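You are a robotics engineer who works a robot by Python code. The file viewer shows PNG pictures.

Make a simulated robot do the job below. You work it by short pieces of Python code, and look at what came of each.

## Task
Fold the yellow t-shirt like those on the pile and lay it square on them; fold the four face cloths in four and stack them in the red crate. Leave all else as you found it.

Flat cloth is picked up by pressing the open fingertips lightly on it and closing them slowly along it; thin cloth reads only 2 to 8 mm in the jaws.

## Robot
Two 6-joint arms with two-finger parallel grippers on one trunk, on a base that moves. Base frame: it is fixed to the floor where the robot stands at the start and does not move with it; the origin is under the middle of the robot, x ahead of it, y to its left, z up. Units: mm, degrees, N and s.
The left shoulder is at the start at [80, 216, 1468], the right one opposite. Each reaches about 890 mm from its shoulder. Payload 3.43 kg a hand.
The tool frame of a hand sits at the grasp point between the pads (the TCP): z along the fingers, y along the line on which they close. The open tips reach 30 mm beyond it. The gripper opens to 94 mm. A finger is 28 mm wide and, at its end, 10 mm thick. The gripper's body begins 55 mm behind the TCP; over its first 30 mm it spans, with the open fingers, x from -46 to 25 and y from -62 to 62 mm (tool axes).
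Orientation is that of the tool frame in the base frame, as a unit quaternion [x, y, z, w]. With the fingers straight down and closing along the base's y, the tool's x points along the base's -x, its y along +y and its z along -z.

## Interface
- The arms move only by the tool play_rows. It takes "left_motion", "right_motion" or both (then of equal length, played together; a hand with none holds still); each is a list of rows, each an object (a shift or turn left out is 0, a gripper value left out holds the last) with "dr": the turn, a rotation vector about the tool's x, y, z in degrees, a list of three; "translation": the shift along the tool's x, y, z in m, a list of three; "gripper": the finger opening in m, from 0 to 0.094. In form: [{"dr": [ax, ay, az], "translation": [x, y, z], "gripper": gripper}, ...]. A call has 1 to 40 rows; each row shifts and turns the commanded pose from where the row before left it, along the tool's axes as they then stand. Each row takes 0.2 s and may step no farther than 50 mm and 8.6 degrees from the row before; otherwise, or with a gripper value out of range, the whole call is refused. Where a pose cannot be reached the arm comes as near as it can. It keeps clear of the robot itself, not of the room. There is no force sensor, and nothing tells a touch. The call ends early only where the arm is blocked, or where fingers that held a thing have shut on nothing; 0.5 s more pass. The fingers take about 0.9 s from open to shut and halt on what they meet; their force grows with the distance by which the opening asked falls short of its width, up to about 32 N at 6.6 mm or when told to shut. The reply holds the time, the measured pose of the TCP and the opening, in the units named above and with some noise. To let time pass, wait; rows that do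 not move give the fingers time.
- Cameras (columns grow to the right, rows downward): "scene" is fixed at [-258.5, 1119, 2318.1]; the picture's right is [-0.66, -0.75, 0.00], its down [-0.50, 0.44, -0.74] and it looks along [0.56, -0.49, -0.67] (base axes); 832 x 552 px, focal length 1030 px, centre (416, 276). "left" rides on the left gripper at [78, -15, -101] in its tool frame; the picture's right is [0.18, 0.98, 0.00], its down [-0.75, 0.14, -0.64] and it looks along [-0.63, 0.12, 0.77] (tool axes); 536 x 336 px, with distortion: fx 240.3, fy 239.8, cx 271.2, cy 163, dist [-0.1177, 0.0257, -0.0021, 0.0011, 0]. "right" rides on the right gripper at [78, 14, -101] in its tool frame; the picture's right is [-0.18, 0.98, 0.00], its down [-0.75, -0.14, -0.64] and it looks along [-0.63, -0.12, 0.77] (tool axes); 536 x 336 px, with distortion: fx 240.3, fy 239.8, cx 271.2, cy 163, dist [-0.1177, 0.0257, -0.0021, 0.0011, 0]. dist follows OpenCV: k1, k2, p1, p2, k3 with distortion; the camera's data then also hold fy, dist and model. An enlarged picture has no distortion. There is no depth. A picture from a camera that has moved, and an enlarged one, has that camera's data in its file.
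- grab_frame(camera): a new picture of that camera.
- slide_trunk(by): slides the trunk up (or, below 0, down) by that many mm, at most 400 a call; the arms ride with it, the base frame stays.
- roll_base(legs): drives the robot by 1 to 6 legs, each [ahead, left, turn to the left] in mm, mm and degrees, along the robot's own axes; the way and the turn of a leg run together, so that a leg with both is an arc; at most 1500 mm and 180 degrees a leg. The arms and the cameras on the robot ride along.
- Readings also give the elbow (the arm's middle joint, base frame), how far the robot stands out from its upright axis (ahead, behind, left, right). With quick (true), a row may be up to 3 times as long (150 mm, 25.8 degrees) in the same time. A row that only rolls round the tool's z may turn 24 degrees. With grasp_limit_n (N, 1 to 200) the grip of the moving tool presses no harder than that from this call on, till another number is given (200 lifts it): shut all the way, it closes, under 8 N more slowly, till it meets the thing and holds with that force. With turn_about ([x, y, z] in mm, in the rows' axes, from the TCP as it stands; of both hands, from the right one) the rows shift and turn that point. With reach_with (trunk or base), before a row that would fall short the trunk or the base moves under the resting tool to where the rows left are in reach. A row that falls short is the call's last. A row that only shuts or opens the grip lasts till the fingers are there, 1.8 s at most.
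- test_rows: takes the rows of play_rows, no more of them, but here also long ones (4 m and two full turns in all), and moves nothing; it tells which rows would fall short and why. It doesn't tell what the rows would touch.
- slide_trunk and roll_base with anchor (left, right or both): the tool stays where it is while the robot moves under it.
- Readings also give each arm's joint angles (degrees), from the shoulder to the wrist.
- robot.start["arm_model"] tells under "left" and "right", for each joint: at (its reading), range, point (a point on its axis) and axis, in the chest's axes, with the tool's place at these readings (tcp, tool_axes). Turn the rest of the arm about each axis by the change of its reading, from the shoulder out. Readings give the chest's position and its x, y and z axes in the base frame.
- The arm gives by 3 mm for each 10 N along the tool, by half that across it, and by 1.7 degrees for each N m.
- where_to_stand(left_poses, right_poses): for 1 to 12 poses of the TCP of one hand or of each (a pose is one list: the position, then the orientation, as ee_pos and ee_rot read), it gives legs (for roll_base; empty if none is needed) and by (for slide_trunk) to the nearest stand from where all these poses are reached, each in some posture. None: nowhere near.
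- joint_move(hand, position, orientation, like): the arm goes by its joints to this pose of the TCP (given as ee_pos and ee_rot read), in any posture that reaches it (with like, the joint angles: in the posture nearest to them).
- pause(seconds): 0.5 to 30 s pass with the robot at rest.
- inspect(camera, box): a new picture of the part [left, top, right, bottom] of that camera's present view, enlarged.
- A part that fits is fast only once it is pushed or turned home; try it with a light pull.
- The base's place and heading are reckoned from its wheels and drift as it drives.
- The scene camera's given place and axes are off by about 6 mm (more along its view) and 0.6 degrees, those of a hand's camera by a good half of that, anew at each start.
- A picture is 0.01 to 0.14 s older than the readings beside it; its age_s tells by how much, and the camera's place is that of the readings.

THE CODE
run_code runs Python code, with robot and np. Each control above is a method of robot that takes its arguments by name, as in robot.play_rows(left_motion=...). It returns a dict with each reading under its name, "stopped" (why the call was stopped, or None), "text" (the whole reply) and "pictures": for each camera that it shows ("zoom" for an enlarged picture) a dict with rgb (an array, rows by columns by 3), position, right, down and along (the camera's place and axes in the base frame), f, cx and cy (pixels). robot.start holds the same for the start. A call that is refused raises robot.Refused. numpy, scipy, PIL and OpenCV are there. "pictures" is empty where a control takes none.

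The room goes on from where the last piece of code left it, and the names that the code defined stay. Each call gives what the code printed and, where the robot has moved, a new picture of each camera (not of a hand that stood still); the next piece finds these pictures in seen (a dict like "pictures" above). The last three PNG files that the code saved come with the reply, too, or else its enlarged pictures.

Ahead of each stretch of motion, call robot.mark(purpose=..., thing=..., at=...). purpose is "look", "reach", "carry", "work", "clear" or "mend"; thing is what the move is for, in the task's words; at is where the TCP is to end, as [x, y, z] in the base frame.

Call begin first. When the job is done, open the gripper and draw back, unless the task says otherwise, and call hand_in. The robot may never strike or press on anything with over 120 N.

Request:
begin()

```text
The code runs in /workdir/runs/start0.
time: 0.0
left_ee_pos: [401.8, 393.6, 999.4]
left_ee_rot: [0.0, 1.0, -0.001, -0.001]
left_width: 93.9
left_joint angles: [29.0, 4.1, 0.0, 110.0, 0.0, -114.1, -28.9]
left_elbow: [135.0, 246.0, 1109.0]
right_ee_pos: [603.0, -117.0, 999.5]
right_ee_rot: [0.0, 1.0, 0.0, 0.0]
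right_width: 93.9
right_joint angles: [-10.7, 30.1, 0.0, 72.3, 0.0, -102.4, 10.7]
right_elbow: [290.0, -176.0, 1173.0]
trunk travel left (down, up): [-799.0, 41.0]
robot x, y, heading: [2.3, -1.8, 0.1]
stands out: [650.0, 400.0, 460.0, 360.0]
chest position: [0.2, 0.1, 1467.7]
chest axes: [[1.0, 0.0, -0.0002], [0.0, 1.0, -0.0001], [0.0002, 0.0001, 1.0]]
at 0 s; pictures: scene, right, left
```

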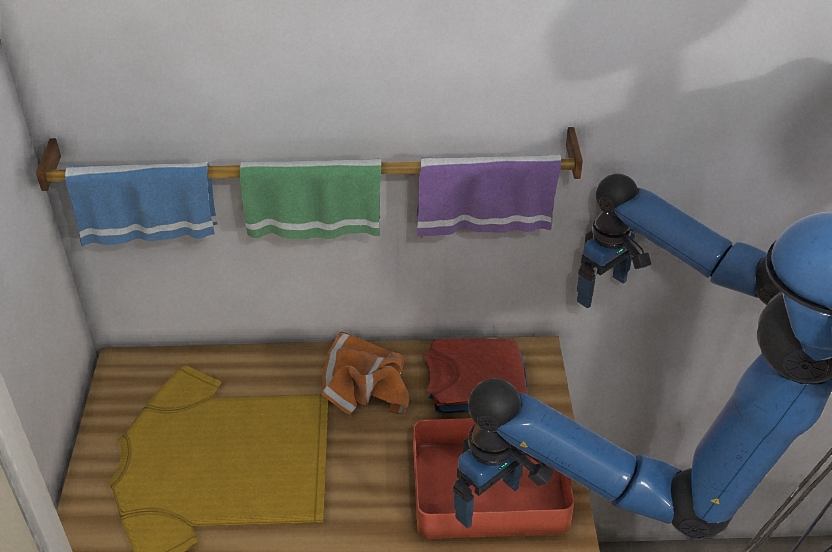

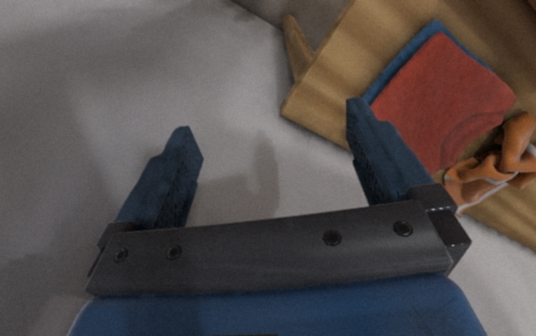

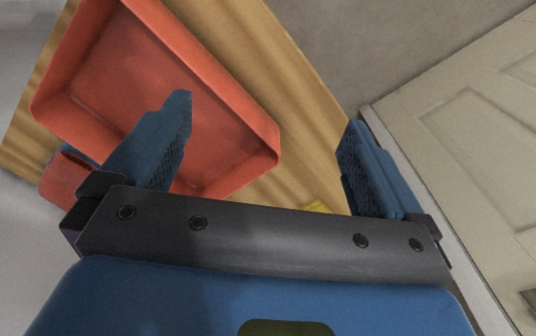

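```python
import json
print({k:(v if k!='pictures' else None) for k,v in robot.start.items()})
for c,p in robot.start['pictures'].items():
    print(c,{k:v for k,v in p.items() if k!='rgb'})
from PIL import Image
import os
print(os.getcwd(), os.listdir('.'))
r=robot.inspect(camera='scene',box=[40,320,360,552])
Image.fromarray(r['pictures']['zoom']['rgb']).save('z1.png')
r=robot.inspect(camera='scene',box=[300,310,620,552])
Image.fromarray(r['pictures']['zoom']['rgb']).save('z2.png')
print({k:v for k,v in r['pictures']['zoom'].items() if k!='rgb'}, r['pictures']['zoom']['rgb'].shape)
r=robot.inspect(camera='scene',box=[20,100,620,300])
Image.fromarray(r['pictures']['zoom']['rgb']).save('z3.png')
```

```text
{'stopped': None, 'text': 'time: 0.0\nleft_ee_pos: [401.8, 393.6, 999.4]\nleft_ee_rot: [0.0, 1.0, -0.001, -0.001]\nleft_width: 93.9\nleft_joint angles: [29.0, 4.1, 0.0, 110.0, 0.0, -114.1, -28.9]\nleft_elbow: [135.0, 246.0, 1109.0]\nright_ee_pos: [603.0, -117.0, 999.5]\nright_ee_rot: [0.0, 1.0, 0.0, 0.0]\nright_width: 93.9\nright_joint angles: [-10.7, 30.1, 0.0, 72.3, 0.0, -102.4, 10.7]\nright_elbow: [290.0, -176.0, 1173.0]\ntrunk travel left (down, up): [-799.0, 41.0]\nrobot x, y, heading: [2.3, -1.8, 0.1]\nstands out: [650.0, 400.0, 460.0, 360.0]\nchest position: [0.2, 0.1, 1467.7]\nchest axes: [[1.0, 0.0, -0.0002], [0.0, 1.0, -0.0001], [0.0002, 0.0001, 1.0]]', 'time': 0.0, 'left_ee_pos': [401.8, 393.6, 999.4], 'left_ee_rot': [0.0, 1.0, -0.001, -0.001], 'left_width': 93.9, 'left_joint angles': [29.0, 4.1, 0.0, 110.0, 0.0, -114.1, -28.9], 'left_elbow': [135.0, 246.0, 1109.0], 'right_ee_pos': [603.0, -117.0, 999.5], 'right_ee_rot': [0.0, 1.0, 0.0, 0.0], 'right_width': 93.9, 'right_joint angles': [-10.7, 30.1, 0.0, 72.3, 0.0, -102.4, 10.7], 'right_elbow': [290.0, -176.0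, 1173.0], 'trunk travel left (down, up)': [-799.0, 41.0], 'robot x, y, heading': [2.3, -1.8, 0.1], 'stands out': [650.0, 400.0, 460.0, 360.0], 'chest position': [0.2, 0.1, 1467.7], 'chest axes': [[1.0, 0.0, -0.0002], [0.0, 1.0, -0.0001], [0.0002, 0.0001, 1.0]], 'pictures': None, 'arm_model': {'left': {'at': [28.97, 4.08, 0.0, 109.99, 0.04, -114.14, -28.91], 'range': [[-107.0, 107.0], [-66.0, 124.0], [0.0, 0.0], [2.0, 147.0], [-164.0, 164.0], [-115.0, 115.0], [-172.0, 172.0]], 'point': [[79.6, 215.5, 102.1], [79.7, 215.6, 0.2], [86.5, 219.3, -108.2], [134.6, 245.9, -358.6], [229.0, 298.2, -351.0], [401.4, 393.7, -262.8], [401.4, 393.6, -332.8]], 'axis': [[-0.0002, -0.0001, 1.0], [0.4844, -0.8749, 0.0001], [0.0, 0.0, 0.0], [0.4844, -0.8749, 0.0001], [-0.7987, -0.4422, -0.408], [0.4841, -0.875, 0.0007], [0.0005, 0.001, 1.0]], 'slides': [False, False, False, False, False, False, False], 'tcp': [401.3, 393.5, -467.8], 'tool_axes': [[-1.0, -0.0007, 0.0005], [-0.0007, 1.0, -0.001], [-0.0005, -0.001, -1.0]]}, 'right': {'at': [-10.68, 30.1, 0.0, 72.28, -0.01, -102.38, 10.67], 'range': [[-107.0, 107.0], [-66.0, 124.0], [0.0, 0.0], [2.0, 147.0], [-164.0, 164.0], [-115.0, 115.0], [-172.0, 172.0]], 'point': [[79.6, -215.7, 102.1], [79.7, -215.7, 0.2], [133.3, -205.6, -93.8], [289.8, -176.1, -294.7], [395.2, -156.2, -309.0], [602.4, -117.1, -262.7], [602.5, -117.1, -332.7]], 'axis': [[0.0002, 0.0001, -1.0], [0.1853, -0.9827, 0.0], [0.0, 0.0, 0.0], [0.1853, -0.9827, 0.0], [0.9597, 0.181, 0.2148], [0.1853, -0.9827, 0.0001], [0.0004, 0.0, -1.0]], 'slides': [False, False, False, False, False, False, False], 'tcp': [602.5, -117.1, -467.7], 'tool_axes': [[-1.0, 0.0, -0.0004], [0.0, 1.0, 0.0], [0.0004, 0.0, -1.0]]}}}
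scene {'position': array([-258.5, 1119. , 2318.1]), 'right': array([-0.6638, -0.7479,  0.    ]), 'down': array([-0.4989,  0.4428, -0.745 ]), 'along': array([ 0.5572, -0.4945, -0.6671]), 'f': 1030.0, 'cx': 416.0, 'cy': 276.0, 'age_s': 0.101}
right {'position': array([ 524.8, -102.8, 1100.8]), 'right': array([ 0.1836,  0.983 , -0.0015]), 'down': array([ 0.7542, -0.1399,  0.6415]), 'along': array([ 0.6304, -0.1189, -0.7671]), 'f': 240.3, 'cx': 271.2, 'cy': 163.0, 'fy': 239.8, 'dist': array([-0.1177,  0.0257, -0.0021,  0.0011,  0.    ]), 'model': 'radial', 'age_s': 0.021}
left {'position': array([ 323.4,  378.2, 1100.4]), 'right': array([-0.1852,  0.9827, -0.0019]), 'down': array([0.7547, 0.1435, 0.6401]), 'along': array([ 0.6293,  0.1171, -0.7682]), 'f': 240.3, 'cx': 271.2, 'cy': 163.0, 'fy': 239.8, 'dist': array([-0.1177,  0.0257, -0.0021,  0.0011,  0.    ]), 'model': 'radial', 'age_s': 0.036}
/workdir/runs/start0 ['now.json', '.link', '.new', '.mark', '.shown', 'printed.txt', 'pics']
{'position': array([-258.5, 1119. , 2318.1]), 'right': array([-0.6638, -0.7479,  0.    ]), 'down': array([-0.4989,  0.4428, -0.745 ]), 'along': array([ 0.5572, -0.4945, -0.6671]), 'f': 2349.5, 'cx': 315.6, 'cy': -77.6, 'age_s': 0.101} (552, 832, 3)
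at 0 s; pictures: z1.png, z2.png, z3.png
```

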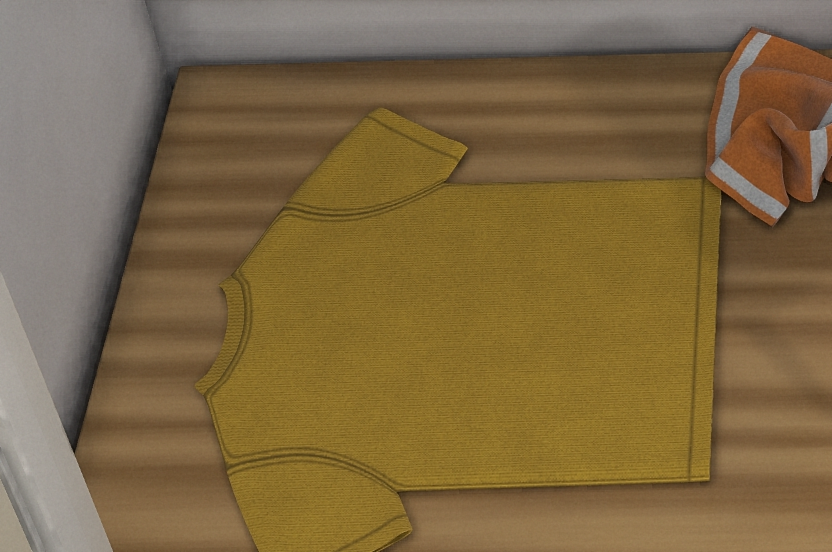

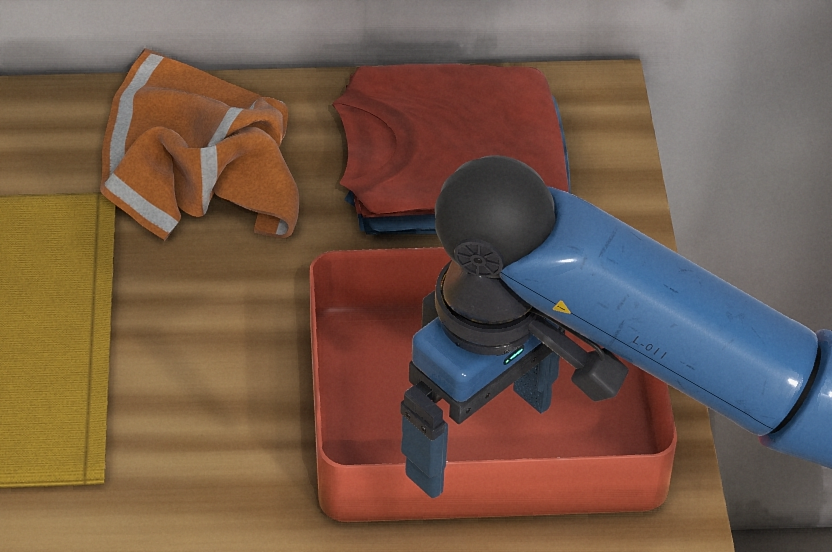

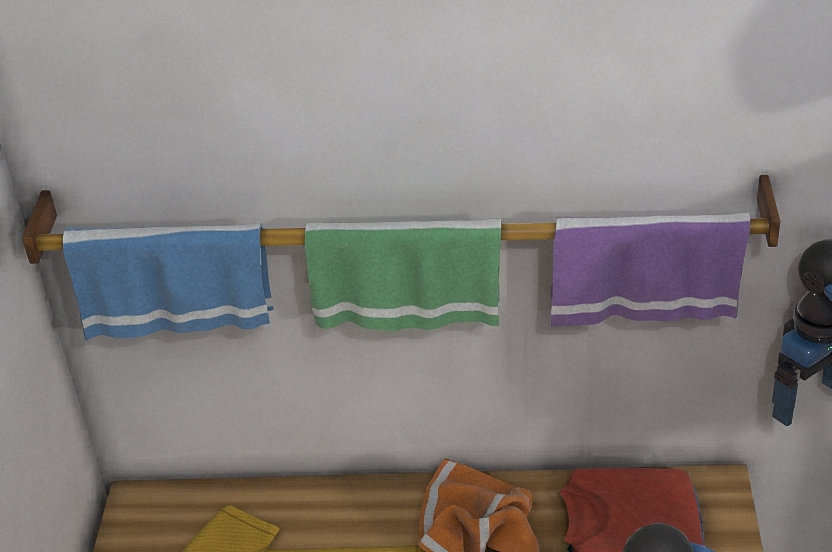

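```python
import cv2
from scipy.spatial.transform import Rotation as Rot
np.set_printoptions(precision=1,suppress=True,linewidth=160)
def ray(p,u,v):
    if 'dist' in p and p.get('dist') is not None and np.any(p['dist']):
        K=np.array([[p['f'],0,p['cx']],[0,p.get('fy',p['f']),p['cy']],[0,0,1]])
        xy=cv2.undistortPointsIter(np.array([[[u,v]]],float),K,np.array(p['dist']),None,None,(3,100,1e-9))[0,0]
    else:
        xy=[(u-p['cx'])/p['f'],(v-p['cy'])/p.get('fy',p['f'])]
    d=np.array(p['along'])+xy[0]*np.array(p['right'])+xy[1]*np.array(p['down'])
    return np.array(p['position'],float),d/np.linalg.norm(d)
def onz(p,u,v,z):
    o,d=ray(p,u,v); return o+d*(z-o[2])/d[2]
def proj(p,X):
    X=np.array(X,float)-p['position']
    x,y,z=X@p['right'],X@p['down'],X@p['along']
    x/=z;y/=z
    if 'dist' in p and p.get('dist') is not None:
        k1,k2,p1,p2,k3=p['dist']; r2=x*x+y*y
        f=1+k1*r2+k2*r2*r2+k3*r2**3
        x,y=x*f+2*p1*x*y+p2*(r2+2*x*x), y*f+p1*(r2+2*y*y)+2*p2*x*y
    return np.array([p['f']*x+p['cx'],p.get('fy',p['f'])*y+p['cy']])
def tri(*obs):
    A=np.zeros((3,3));b=np.zeros(3);R=[]
    for p,u,v in obs:
        o,d=ray(p,u,v);M=np.eye(3)-np.outer(d,d);A+=M;b+=M@o;R.append((o,M))
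    X=np.linalg.solve(A,b)
    return X,[round(float(np.linalg.norm(M@(X-o))),1) for o,M in R]
def zoom(cam,box,name):
    r=robot.inspect(camera=cam,box=box);p=r['pictures']['zoom']
    Image.fromarray(p['rgb']).save(name);return p
S0=robot.start['pictures']['scene'];R0=robot.start['pictures']['right'];L0=robot.start['pictures']['left']
zr=zoom('right',[260,0,536,230],'z1.png')
zl=zoom('left',[0,0,340,240],'z2.png')
zs=zoom('scene',[400,320,620,552],'z3.png')
print(zr['rgb'].shape,zl['rgb'].shape,zs['rgb'].shape)
```

```text
(332, 536, 3) (332, 536, 3) (552, 832, 3)
at 0 s; pictures: z1.png, z2.png, z3.png
```

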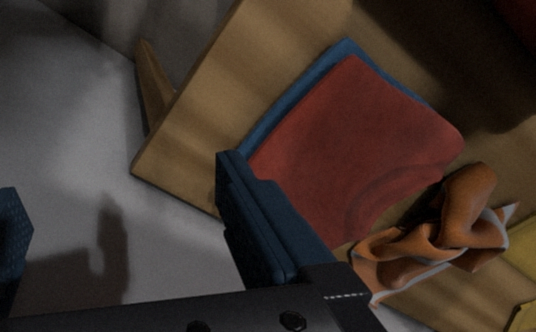

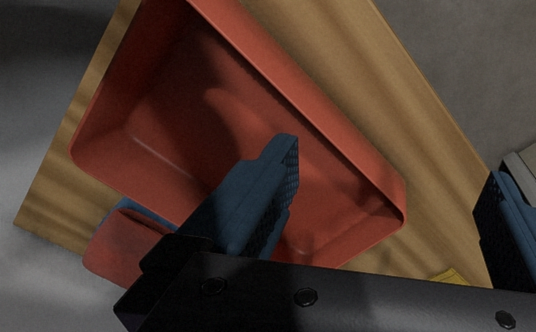

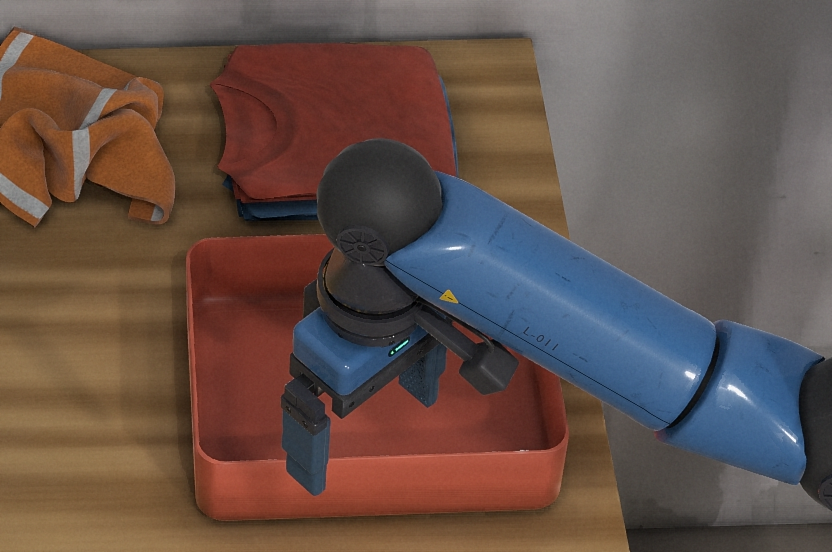

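```python
print(tri((zs,532,38.5),(zr,131,173),(zl,13,224)))
print(tri((zs,532,38.5),(zr,131,173)))
print(tri((zr,131,173),(zl,13,224)))
for z in (740,760,780):
  print(z)
  for n,(u,v) in dict(backL=(99,349),backR=(559,336),Rfront=(599,550),Lfront=(58,510),hemB=(327,394),hemF=(324,522),neck1=(124,436),neck2=(111,486)).items():
    print(n,onz(S0,u,v,z))
```

```text
(array([ 692.5, -122.7,  778.4]), [5.3, 5.8, 0.5])
(array([ 692.8, -122.6,  778.4]), [5.6, 5.6])
(array([ 695.6, -123.2,  778.8]), [3.1, 3.1])
740
backL [1333.3  608.4  740. ]
backR [ 709.9 -152.7  740. ]
Rfront [300.6 189.6 740. ]
Lfront [1014.3  866.2  740. ]
hemB [910.5 323.8 740. ]
hemF [670.3 517.8 740. ]
neck1 [1087.9  688.2  740. ]
neck2 [997.9 766.9 740. ]
760
backL [1313.1  614.8  760. ]
backR [ 697.6 -136.6  760. ]
Rfront [293.5 201.4 760. ]
Lfront [998.2 869.4 760. ]
hemB [895.7 333.9 760. ]
hemF [658.5 525.4 760. ]
neck1 [1070.8  693.7  760. ]
neck2 [982.  771.3 760. ]
780
backL [1292.9  621.3  780. ]
backR [ 685.3 -120.4  780. ]
Rfront [286.4 213.2 780. ]
Lfront [982.1 872.7 780. ]
hemB [880.9 344.  780. ]
hemF [646.7 533.  780. ]
neck1 [1053.8  699.1  780. ]
neck2 [966.1 775.8 780. ]
at 0 s; pictures: none, as the robot has not moved
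```

```python
a=onz(S0,99,349,779);b=onz(S0,559,336,779)
d=(a-b);print(np.degrees(np.arctan2(d[1],d[0]))-90)
TH=np.radians(np.degrees(np.arctan2(d[1],d[0]))-90)
RW=np.array([[np.cos(TH),-np.sin(TH),0],[np.sin(TH),np.cos(TH),0],[0,0,1]])  # W->base
def B(p): return RW@np.array(p,float)
def W(p): return RW.T@np.array(p,float)
def projN(p,X):
    X=X-np.array(p['position'])
    x,y,z=X@p['right'],X@p['down'],X@p['along']
    ok=z>1
    z=np.where(ok,z,1);x=x/z;y=y/z
    if p.get('dist') is not None:
        k1,k2,p1,p2,k3=p['dist']; r2=x*x+y*y
        ok&=r2<3.2
        f=1+k1*r2+k2*r2*r2+k3*r2**3
        x,y=x*f+2*p1*x*y+p2*(r2+2*x*x), y*f+p1*(r2+2*y*y)+2*p2*x*y
    u=p['f']*x+p['cx'];v=p.get('fy',p['f'])*y+p['cy']
    return np.where(ok,u,-10),np.where(ok,v,-10)
def top(p,z,X0,X1,Y0,Y1,s=1.0,name=None,grid=100,gain=1.0):
    # picture: up=+X(W), left=+Y(W)
    H=int((X1-X0)*s);Wd=int((Y1-Y0)*s)
    r,c=np.mgrid[0:H,0:Wd]
    P=np.stack([X1-r/s,Y1-c/s,np.full(r.shape,z,float)],-1)@RW.T
    u,v=projN(p,P)
    im=cv2.remap(np.ascontiguousarray(p['rgb']),u.astype('f4'),v.astype('f4'),cv2.INTER_CUBIC)
    im=np.clip(im*gain,0,255).astype('u1')
    if grid:
        ov=im.copy()
        for X in range(int(np.ceil(X0/grid))*grid,int(X1)+1,grid):
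            y=int(round((X1-X)*s));cv2.line(ov,(0,y),(Wd,y),(0,255,255),1)
        for Y in range(int(np.ceil(Y0/grid))*grid,int(Y1)+1,grid):
            x=int(round((Y1-Y)*s));cv2.line(ov,(x,0),(x,H),(0,255,255),1)
        im=cv2.addWeighted(ov,0.3,im,0.7,0)
        for X in range(int(np.ceil(X0/grid))*grid,int(X1)+1,grid):
            y=int(round((X1-X)*s));cv2.putText(im,str(X),(2,y-2),0,0.4,(255,255,255),1)
        for Y in range(int(np.ceil(Y0/grid))*grid,int(Y1)+1,grid):
            x=int(round((Y1-Y)*s));cv2.putText(im,str(Y),(x+2,12),0,0.4,(255,255,255),1)
    if name: Image.fromarray(im).save(name)
    return im
top(S0,779,-150,700,250,1400,0.9,'z1.png')
top(L0,779,-350,700,100,1500,0.7,'z2.png')
top(R0,779,100,800,100,1000,0.9,'z3.png')
```

```text
-39.322189597807615
at 0 s; pictures: z1.png, z2.png, z3.png
```

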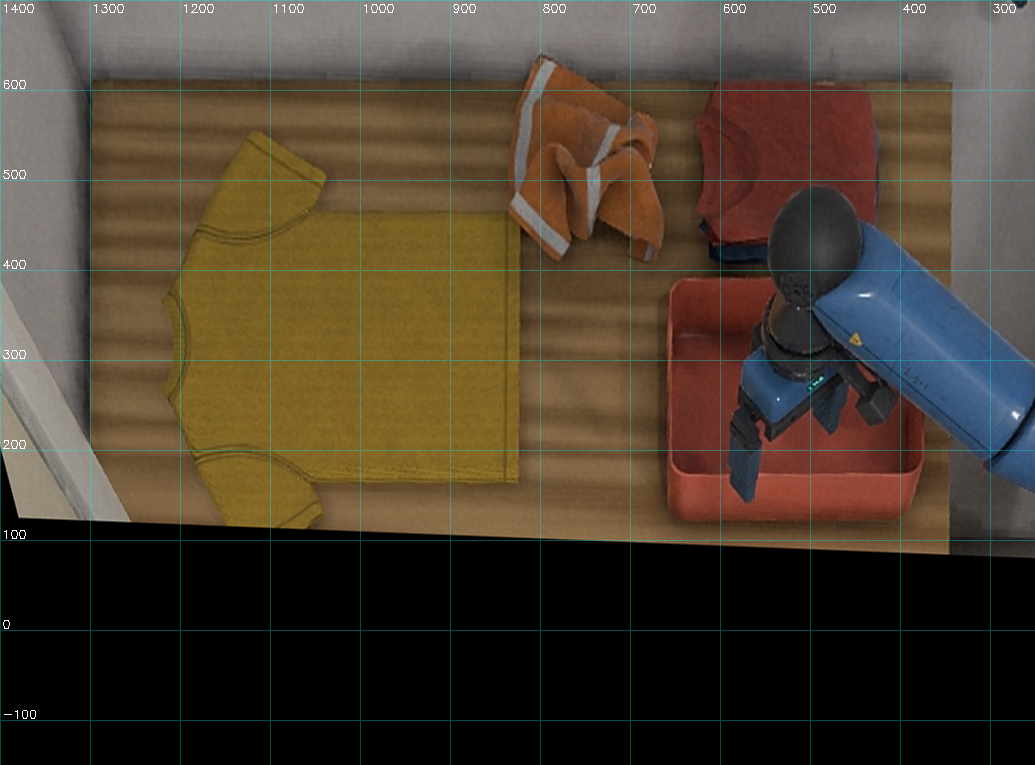

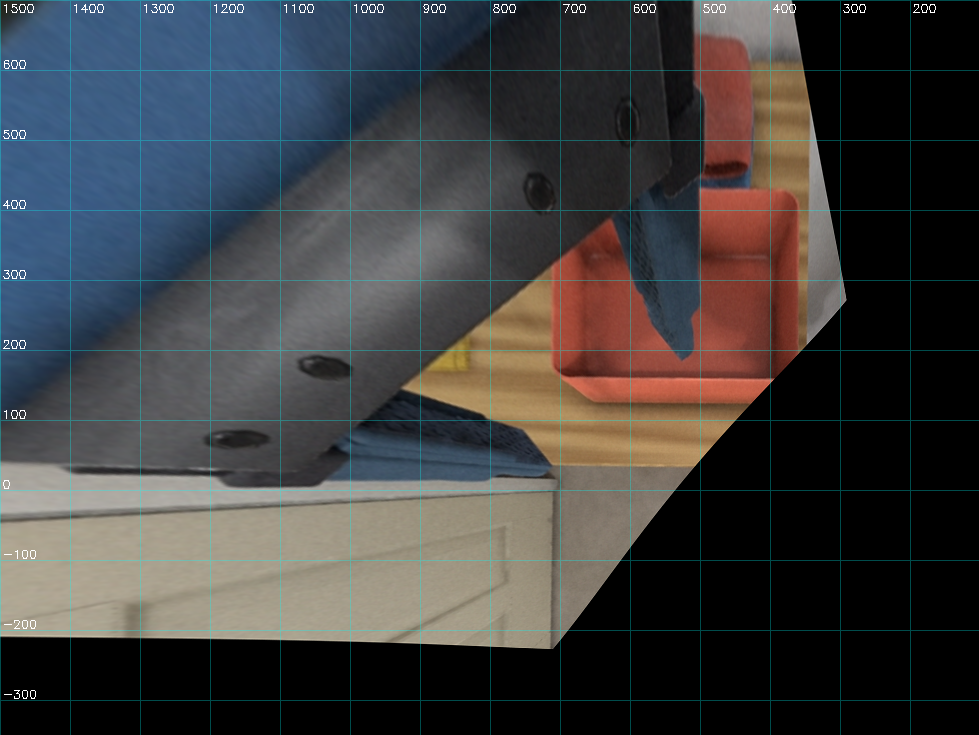

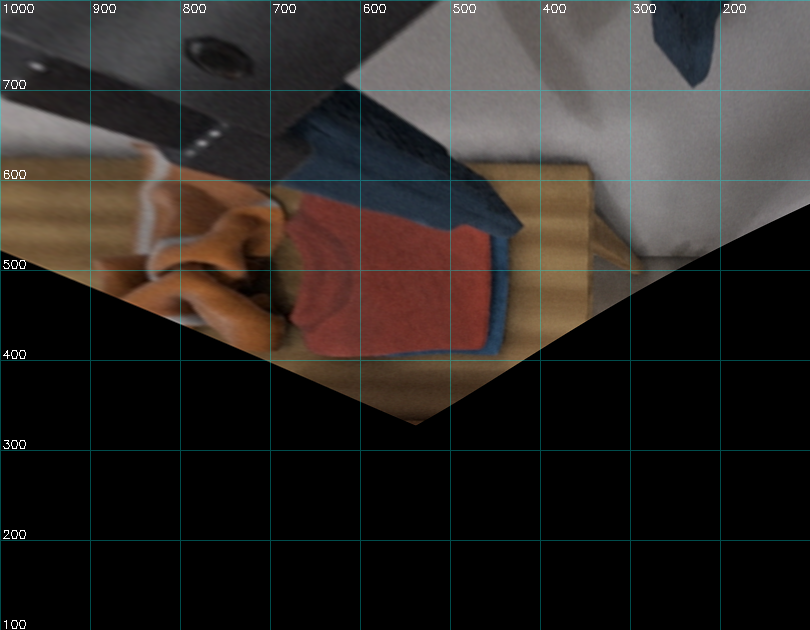

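```python
def onX(p,u,v,X):
    o,d=ray(p,u,v);o=W(o);d=W(d);return o+d*(X-o[0])/d[0]
def onY(p,u,v,Y):
    o,d=ray(p,u,v);o=W(o);d=W(d);return o+d*(Y-o[1])/d[1]
def onZ(p,u,v,z): return W(onz(p,u,v,z))
print('door bottom',onZ(L0,365,103,0),onZ(L0,530,5,0))
print('wall/floor right',onZ(S0,620,542,0),onZ(S0,700,538,0),onZ(S0,800,532,0))
za=zoom('scene',[20,120,240,266],'z1.png')
zb=zoom('scene',[400,110,620,256],'z2.png')
zc=zoom('scene',[612,406,832,552],'z3.png')
def Qdown(yaw,tilt=0):
    # W frame: yaw 0 => tool x = -X(W), y=+Y(W)
    M=RW@Rot.from_euler('z',yaw,degrees=True).as_matrix()@Rot.from_euler('y',-tilt,degrees=True).as_matrix()@np.diag([-1,1,-1])
    return Rot.from_matrix(M).as_quat()
def pose(p,yaw=0,tilt=0): return list(map(float,B(p)))+list(map(float,Qdown(yaw,tilt)))
for L,R in [([pose([465,1150,810]),pose([165,1150,810])],[pose([465,850,810]),pose([165,850,810])]),
            ([pose([550,1150,810]),pose([80,1150,810])],[pose([550,850,810]),pose([100,850,810])]),
            ([pose([590,1250,810])],[pose([590,700,810])]),
            ]:
    r=robot.where_to_stand(left_poses=L,right_poses=R);print(r['text'])
```

```text
door bottom [ -12.3 1200.1    0. ] [-782.1 1235.8    0. ]
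wall/floor right [613.2 107.    0. ] [ 617.  -105.3    0. ] [ 624.9 -373.7    0. ]
legs: None
by: None
legs: None
by: None
legs: None
by: None
at 0 s; pictures: scene, z1.png, z2.png, z3.png
```

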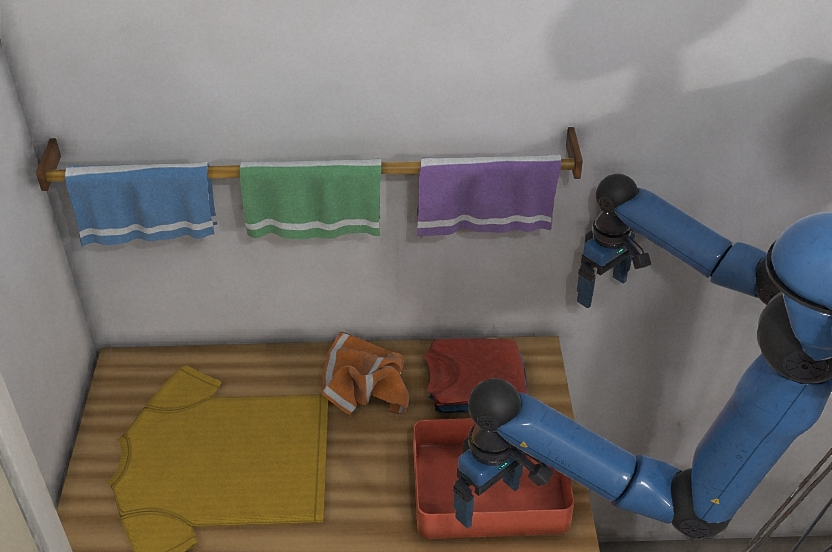

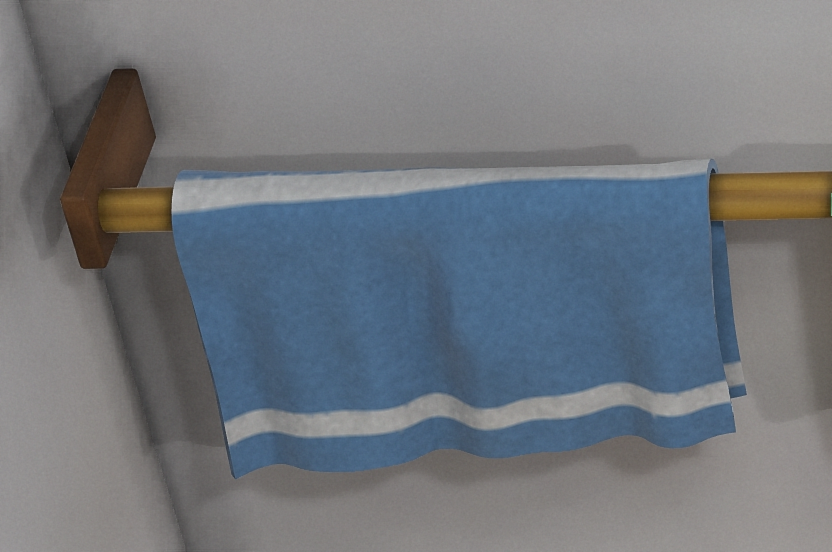

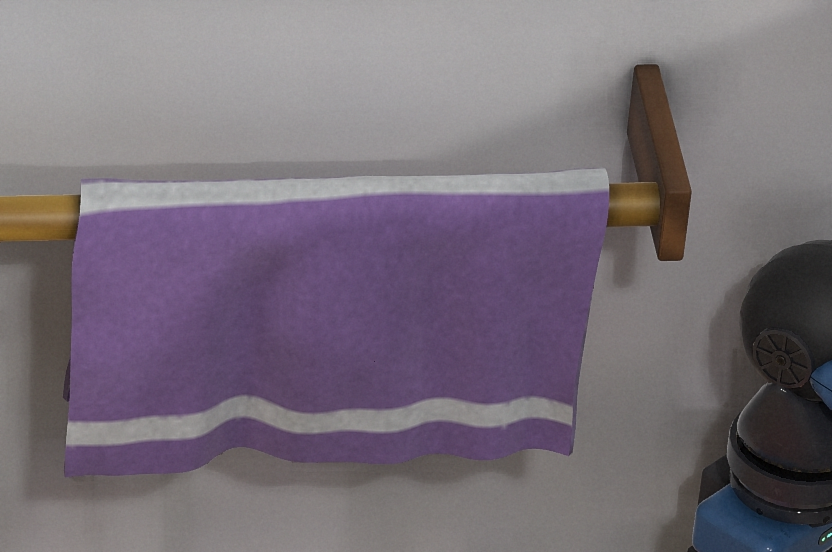

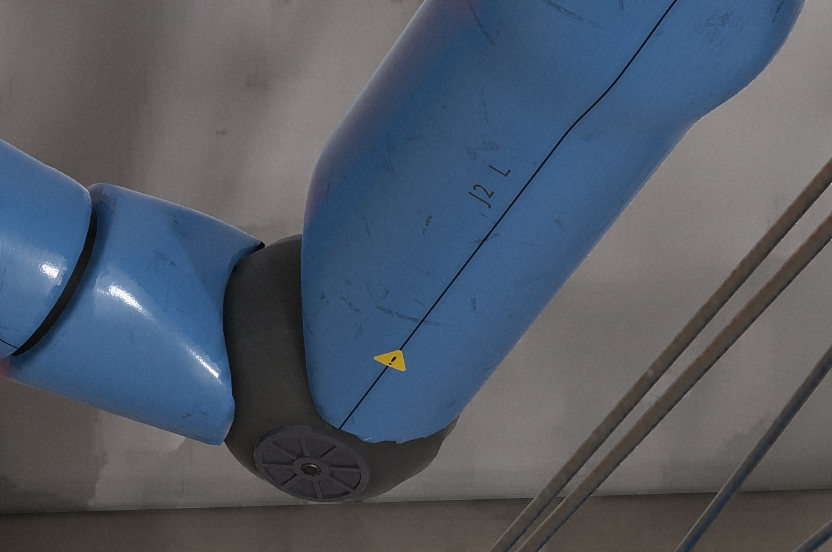

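```python
print('scene cam W',W(S0['position']),'left cam W',W(L0['position']))
for (u,v) in [(0,375),(72,550),(0,442),(42,550)]:
    print((u,v),[onY(S0,u,v,Y) for Y in (1200,1250,1300)])
zd=zoom('left',[330,0,536,200],'z1.png')
ze=zoom('scene',[0,352,200,552],'z2.png')
def stand(L=None,R=None):
    kw={}
    if L: kw['left_poses']=L
    if R: kw['right_poses']=R
    r=robot.where_to_stand(**kw)
    legs=r.get('legs');print('legs',legs,'by',r.get('by'))
    return r
for L,R in [([pose([300,900,810])],None),([pose([465,1100,810])],None),([pose([165,1100,810])],None),(None,[pose([300,900,810])]),([pose([300,1000,810])],[pose([300,800,810])]),([pose([450,1000,810])],[pose([450,800,810])])]:
    stand(L,R)
```

```text
scene cam W [-909.1  701.8 2318.1] left cam W [  10.5  497.5 1100.4]
(0, 375) [array([  11.9, 1200. , 1341.1]), array([ 104.3, 1250. , 1243. ]), array([ 196.8, 1300. , 1145. ])]
(72, 550) [array([  19.6, 1200. ,  933.4]), array([ 112.8, 1250. ,  794.4]), array([ 206. , 1300. ,  655.4])]
(0, 442) [array([ -49.4, 1200. , 1281.7]), array([  36.9, 1250. , 1177.7]), array([ 123.2, 1300. , 1073.7])]
(42, 550) [array([ -58.1, 1200. , 1051.8]), array([  27.3, 1250. ,  924.7]), array([ 112.7, 1300. ,  797.6])]
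legs [[225.0, 600.0, 0.0], [0.0, 0.0, -30.0]] by -200.0
legs [[375.0, 675.0, 0.0], [0.0, 0.0, -60.0]] by -200.0
legs [[375.0, 675.0, 0.0]] by -100.0
legs [[375.0, 675.0, 0.0]] by -100.0
legs [[375.0, 600.0, 0.0], [0.0, 0.0, -30.0]] by -100.0
legs [[375.0, 600.0, 0.0], [0.0, 0.0, -30.0]] by -200.0
at 0 s; pictures: scene, z1.png, z2.png
```

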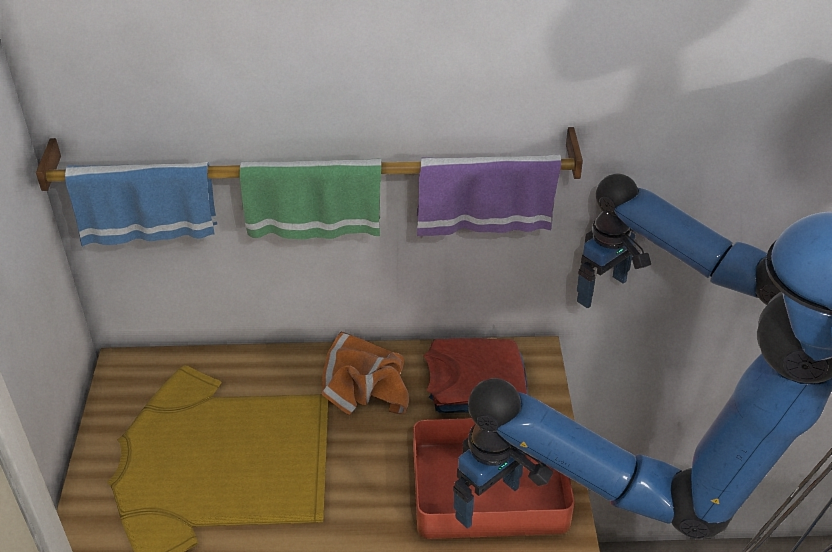

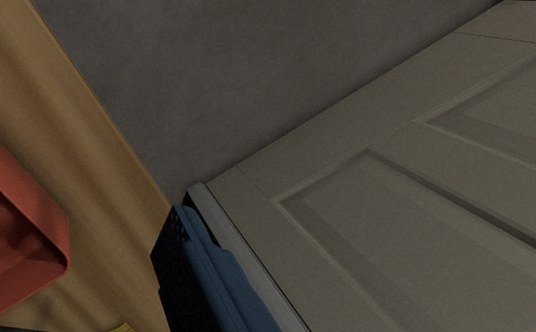

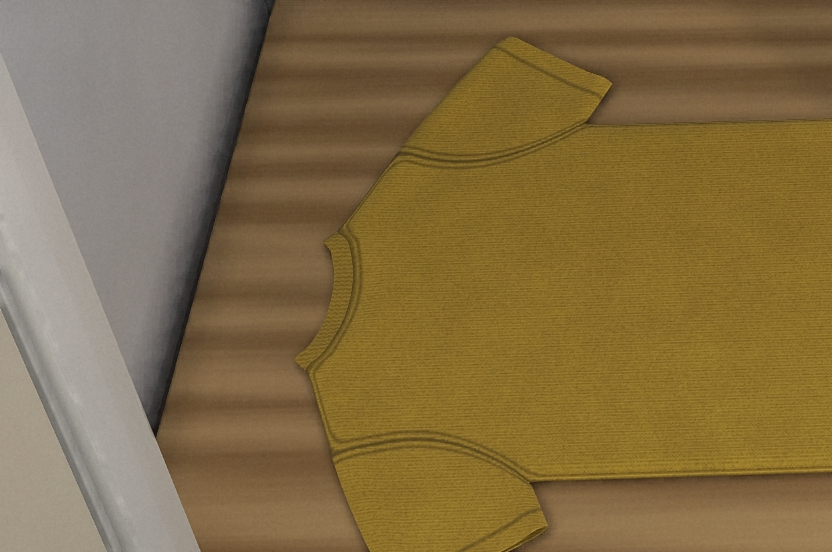

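```python
from scipy.optimize import least_squares
AM=robot.start['arm_model']
def rotm(ax,a):
    ax=np.array(ax,float);ax/=np.linalg.norm(ax)
    K=np.array([[0,-ax[2],ax[1]],[ax[2],0,-ax[0]],[-ax[1],ax[0],0]])
    return np.eye(3)+np.sin(a)*K+(1-np.cos(a))*K@K
def fk(h,q):
    m=AM[h];Rr=np.eye(3);t=np.zeros(3);pts=[]
    for i in range(7):
        p=np.array(m['point'][i]);pts.append(Rr@p+t)
        if i==2: continue
        Ri=rotm(m['axis'][i],np.radians(q[i]-m['at'][i]))
        t=t+Rr@(p-Ri@p);Rr=Rr@Ri
    return Rr@np.array(m['tcp'])+t, Rr@np.array(m['tool_axes']).T, pts
for h in ('left','right'):
    q=[0,0,0,0,0,0,0]
    p,Rm,pts=fk(h,q);print(h,p);print(np.round(Rm,2));print(np.array(pts))
    q=[0,0,0,90,0,0,0]
    p,Rm,pts=fk(h,q);print(h,p);print(np.array(pts))
top(L0,0,-1500,700,0,1600,0.45,'z1.png',grid=200)
top(R0,0,-500,1000,-1200,1000,0.4,'z2.png',grid=200)
```

```text
left [  79.9  215.6 -884.7]
[[-1.  0.  0.]
 [ 0.  1.  0.]
 [-0.  0. -1.]]
[[  79.6  215.5  102.1]
 [  79.7  215.6    0.2]
 [  79.7  215.5 -108.5]
 [ 116.7  215.5 -362.2]
 [  79.7  215.5 -463.8]
 [  79.8  215.6 -679.7]
 [  79.8  215.5 -749.7]]
left [ 639.3  215.6 -399. ]
[[  79.6  215.5  102.1]
 [  79.7  215.6    0.2]
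 [  79.7  215.5 -108.5]
 [ 116.7  215.5 -362.2]
 [ 218.4  215.5 -399.2]
 [ 434.3  215.6 -399.1]
 [ 504.3  215.5 -399.1]]
right [  79.9 -215.6 -884.7]
[[-1.  0.  0.]
 [ 0.  1.  0.]
 [-0.  0. -1.]]
[[  79.6 -215.7  102.1]
 [  79.7 -215.7    0.2]
 [  79.7 -215.7 -108.5]
 [ 116.8 -215.7 -362.2]
 [  79.8 -215.7 -463.9]
 [  79.8 -215.7 -679.7]
 [  79.9 -215.7 -749.7]]
right [ 639.3 -215.7 -399. ]
[[  79.6 -215.7  102.1]
 [  79.7 -215.7    0.2]
 [  79.7 -215.7 -108.5]
 [ 116.8 -215.7 -362.2]
 [ 218.5 -215.7 -399.1]
 [ 434.3 -215.7 -399.1]
 [ 504.3 -215.7 -399. ]]
at 0 s; pictures: z1.png, z2.png
```

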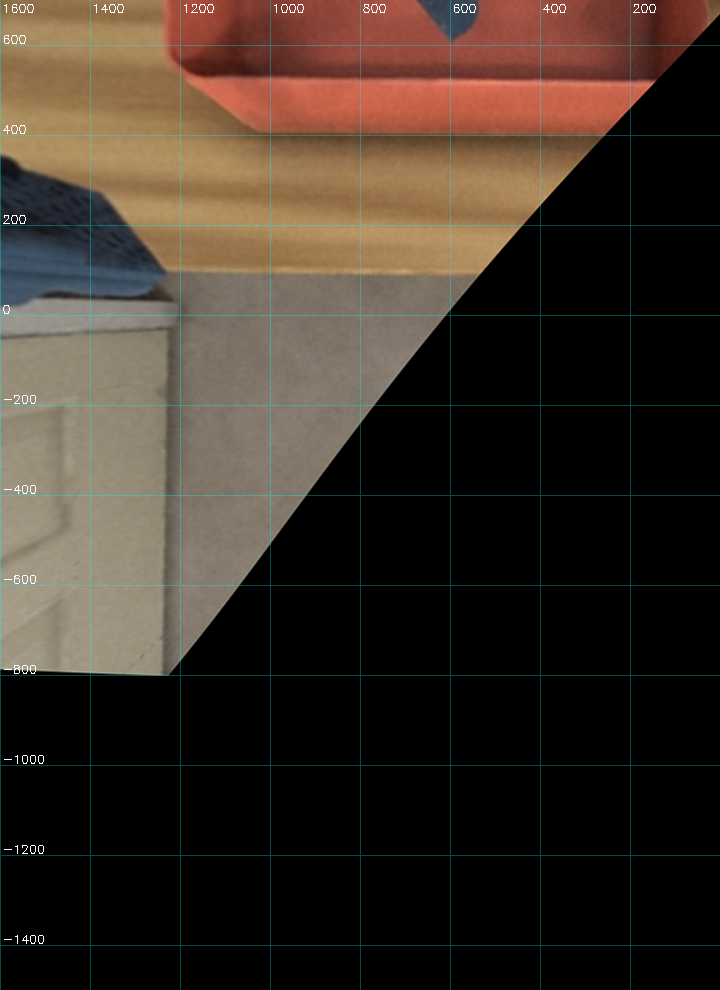

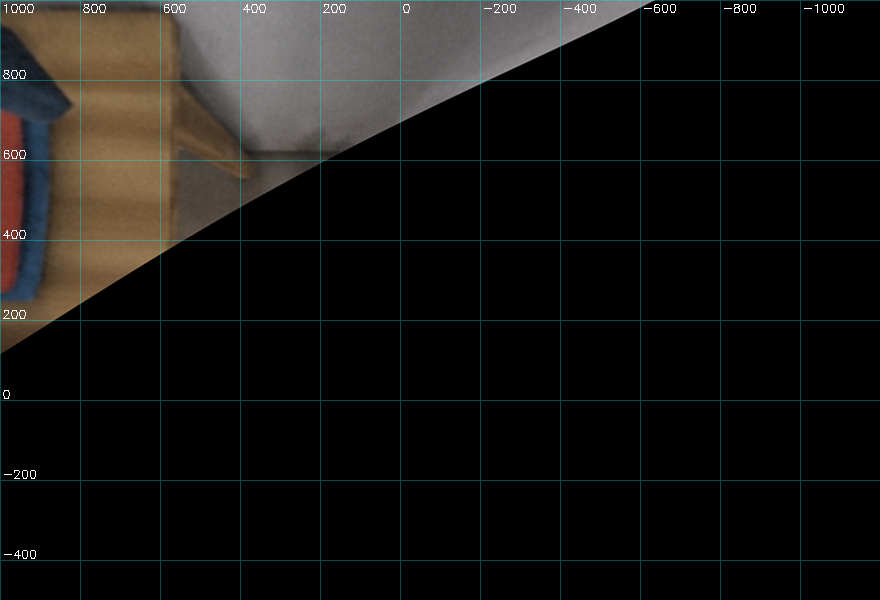

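```python
L1=np.hypot(37,362.3);L2=np.hypot(37,317.5);A1=np.arctan2(37,362.3);A2=np.arctan2(37,317.5)
def ik(h,p,Rm,base,cz,flip=False):
    # p,Rm in W; base=(X,Y,heading deg in W); returns q (7), elbow, wrist (W) or None
    Rb=Rot.from_euler('z',base[2],degrees=True).as_matrix();o=np.array([base[0],base[1],cz])
    pc=Rb.T@(np.array(p)-o);Rc=Rb.T@Rm
    s=1 if h=='left' else -1
    sh=np.array([79.7,215.6*s,0]);w=pc-205*Rc[:,2];d=w-sh
    yaw=np.arctan2(d[1],d[0]);r=np.hypot(d[0],d[1]);D=np.hypot(r,d[2])
    c=(D*D-L1*L1-L2*L2)/(2*L1*L2)
    if abs(c)>1: return None
    e=np.arccos(c);q4=e+A1+A2
    q2=np.arctan2(r,-d[2])-np.arctan2(L2*np.sin(e),L1+L2*np.cos(e))-A1
    Rf=Rot.from_euler('z',yaw).as_matrix()@Rot.from_euler('y',-(q2+q4)).as_matrix()
    M=Rf.T@Rc@np.diag([-1,1,-1])   # = Rz(a) Ry(-q6) Rz(b)
    a,b_,c_=Rot.from_matrix(M).as_euler('ZYZ')
    q6=-b_
    if flip: a+=np.pi;c_+=np.pi;q6=-q6
    wr=lambda x:(x+180)%360-180
    q=[s*np.degrees(yaw),np.degrees(q2),0,np.degrees(q4),wr(s*np.degrees(a)),np.degrees(q6),wr(s*np.degrees(c_))]
    el=sh+L1*np.array([np.cos(yaw)*np.sin(q2+A1),np.sin(yaw)*np.sin(q2+A1),-np.cos(q2+A1)])
    return np.array(q),Rb@el+o,Rb@w+o
import warnings;warnings.filterwarnings('ignore')
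for h in ('left','right'):
    q=[20,30,0,80,25,-70,40];p,Rm,_=fk(h,q);print(ik(h,p,Rm,(0,0,0),0)[0])
def probe(X,Y,hd,cz=1268):
    out={}
    Rb=Rot.from_euler('z',hd,degrees=True).as_matrix()
    for h in ('left','right'):
        ps=[]
        for q in ([85,85,0,32,0,0,0],[0,85,0,32,0,0,0],[45,110,0,32,0,0,0]):
            if h=='left' and q[0]!=0 and Y>300: continue
            p,Rm,_=fk(h,q);p=Rb@p+[X,Y,cz];Rm=Rb@Rm
            ps.append(list(map(float,B(p)))+list(map(float,Rot.from_matrix(RW@Rm).as_quat())))
        out[h+'_poses']=ps
    r=robot.where_to_stand(**out)
    legs=r.get('legs')
    if legs is None: print((X,Y,hd),'None');return
    t=np.zeros(3);a=0
    for l in legs: t+=[l[0],l[1],0];a+=l[2]
    print((X,Y,hd),'->',W(t)[:2],round(a-np.degrees(TH),1),r.get('by'))
for X,Y in [(-450,0),(-450,300),(-500,600),(-300,750),(-300,400),(-200,300),(-100,300),(-100,500),(-700,300)]:
    probe(X,Y,9.3)
```

```text
[ 20.  30.   0.  80.  25. -70.  40.]
[ 20.  30.   0.  80.  25. -70.  40.]
(-450, 0, 9.3) None
(-450, 300, 9.3) None
(-500, 600, 9.3) -> [-274.7  453.7] 9.3 0.0
(-300, 750, 9.3) -> [-90.1 701.8] 9.3 0.0
(-300, 400, 9.3) None
(-200, 300, 9.3) None
(-100, 300, 9.3) None
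(-100, 500, 9.3) None
(-700, 300, 9.3) None
at 0 s; pictures: scene
```

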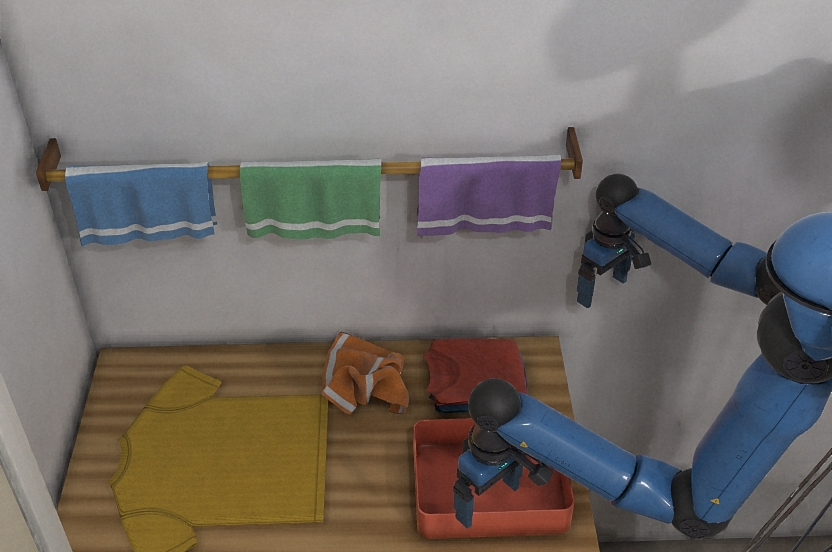

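```python
def probe(X,Y,hd,cz=1268,e=68):
    out={}
    Rb=Rot.from_euler('z',hd,degrees=True).as_matrix()
    for h in ('left','right'):
        ps=[]
        for q in ([100,65,0,e,0,0,0],[0,65,0,e,0,0,0],[45,100,0,e,0,0,0]):
            if h=='left' and q[0]!=0 and Y>300: continue
            p,Rm,_=fk(h,q);p=Rb@p+[X,Y,cz];Rm=Rb@Rm
            ps.append(list(map(float,B(p)))+list(map(float,Rot.from_matrix(RW@Rm).as_quat())))
        out[h+'_poses']=ps
    r=robot.where_to_stand(**out)
    legs=r.get('legs')
    if legs is None: print((X,Y,hd),'None');return
    t=np.zeros(3);a=0
    for l in legs: t+=[l[0],l[1],0];a+=l[2]
    print((X,Y,hd),'->',W(t)[:2],round(a-np.degrees(TH),1),r.get('by'),legs)
for X,Y in [(-450,0),(-450,300),(-600,200),(-600,600),(-300,400),(-200,300),(-100,300),(-100,500),(-700,300),(0,300),(0,600),(100,700),(200,700),(-300,100)]:
    probe(X,Y,9.3)
```

```text
(-450, 0, 9.3) -> [-422.2   42. ] 9.3 -100.0 [[-300.0, 300.0, 0.0], [0.0, 0.0, -30.0]]
(-450, 300, 9.3) -> [-448.7  311.1] 9.3 -100.0 [[-150.0, 525.0, 0.0], [0.0, 0.0, -30.0]]
(-600, 200, 9.3) -> [-564.8  216. ] 9.3 -100.0 [[-300.0, 525.0, 0.0], [0.0, 0.0, -30.0]]
(-600, 600, 9.3) -> [-274.7  453.7] -20.7 0.0 [[75.0, 525.0, 0.0], [0.0, 0.0, -60.0]]
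(-300, 400, 9.3) -> [-285.2  348.1] 9.3 -100.0 [[0.0, 450.0, 0.0], [0.0, 0.0, -30.0]]
(-200, 300, 9.3) None
(-100, 300, 9.3) None
(-100, 500, 9.3) None
(-700, 300, 9.3) -> [-659.8  332.1] 9.3 -100.0 [[-300.0, 675.0, 0.0], [0.0, 0.0, -30.0]]
(0, 300, 9.3) None
(0, 600, 9.3) None
(100, 700, 9.3) None
(200, 700, 9.3) None
(-300, 100, 9.3) -> [-258.6   79. ] 9.3 -100.0 [[-150.0, 225.0, 0.0], [0.0, 0.0, -30.0]]
at 0 s; pictures: scene
```

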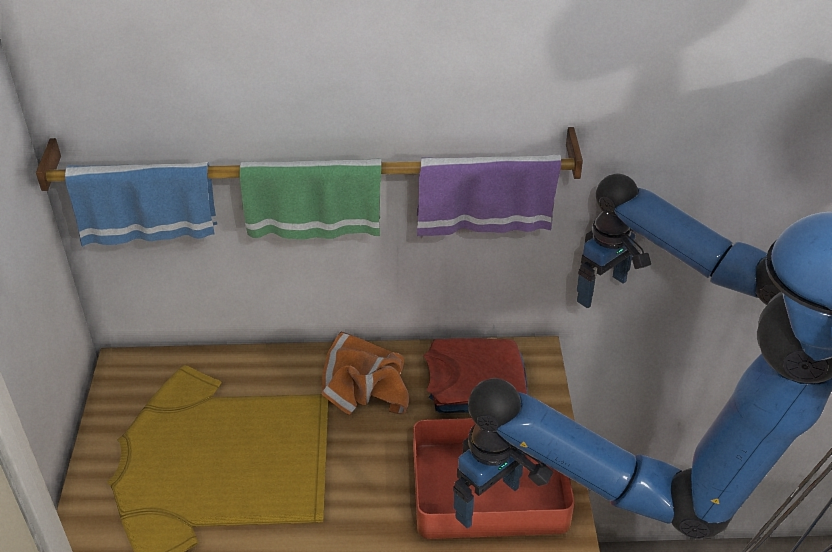

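```python
XW=620
a=onX(zb,647,65,XW);print('bracket top back R',a)
b=onZ(zb,679,192,a[2]);print('top front',b); c=onX(zb,672,260,b[0]);print('bottom front',c)
a2=onX(za,124,69,XW);print('bracket top back L',a2)
b2=onZ(za,73,198,a2[2]);print(b2);c2=onX(za,93,268,b2[0]);print(c2)
zr_=(a[2]+c[2])/2
print('rail',onZ(zb,655,204,zr_),onZ(za,102,210,zr_))
Xr=onZ(zb,655,204,zr_)[0]
print('dia',onX(zb,630,183,Xr),onX(zb,630,226,Xr))
for n,p,uv in [('purple TL',zb,(81,197)),('purple TR',zb,(608,180)),('purple BL',zb,(65,476)),('purple BR',zb,(572,455)),('blue TL',za,(173,195)),('blue TR',za,(710,168)),('blue BL',za,(235,477)),('blue BR',za,(735,432))]:
    print(n,onX(p,*uv,Xr-8))
zsh=zoom('scene',[90,350,340,552],'z1.png')
im=top(zsh,782,90,590,790,1260,1.8,'z1.png',grid=50,gain=1.3)
zp=zoom('scene',[410,325,550,425],'z2.png')
zo=zoom('scene',[300,322,440,422],'z3.png')
```

```text
bracket top back R [ 620.   365.3 1293.3]
top front [ 517.6  366.4 1293.3]
bottom front [ 517.6  365.6 1255.3]
bracket top back L [ 620.  1278.1 1294.3]
[ 519.  1278.2 1294.3]
[ 519.  1278.6 1255.4]
rail [ 535.1  372.6 1274.3] [ 537.1 1274.2 1274.3]
dia [ 535.1  385.3 1286.3] [ 535.1  382.9 1262.2]
purple TL [ 527.1  635.8 1291.3]
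purple TR [ 527.1  397.3 1294. ]
purple BL [ 527.1  642.9 1128.4]
purple BR [ 527.1  399.5 1133.5]
blue TL [ 527.1 1237.1 1288.8]
blue TR [ 527.1  997.4 1296.7]
blue BL [ 527.1 1245.  1124.2]
blue BR [ 527.1 1006.1 1144.1]
at 0 s; pictures: z1.png, z2.png, z3.png
```

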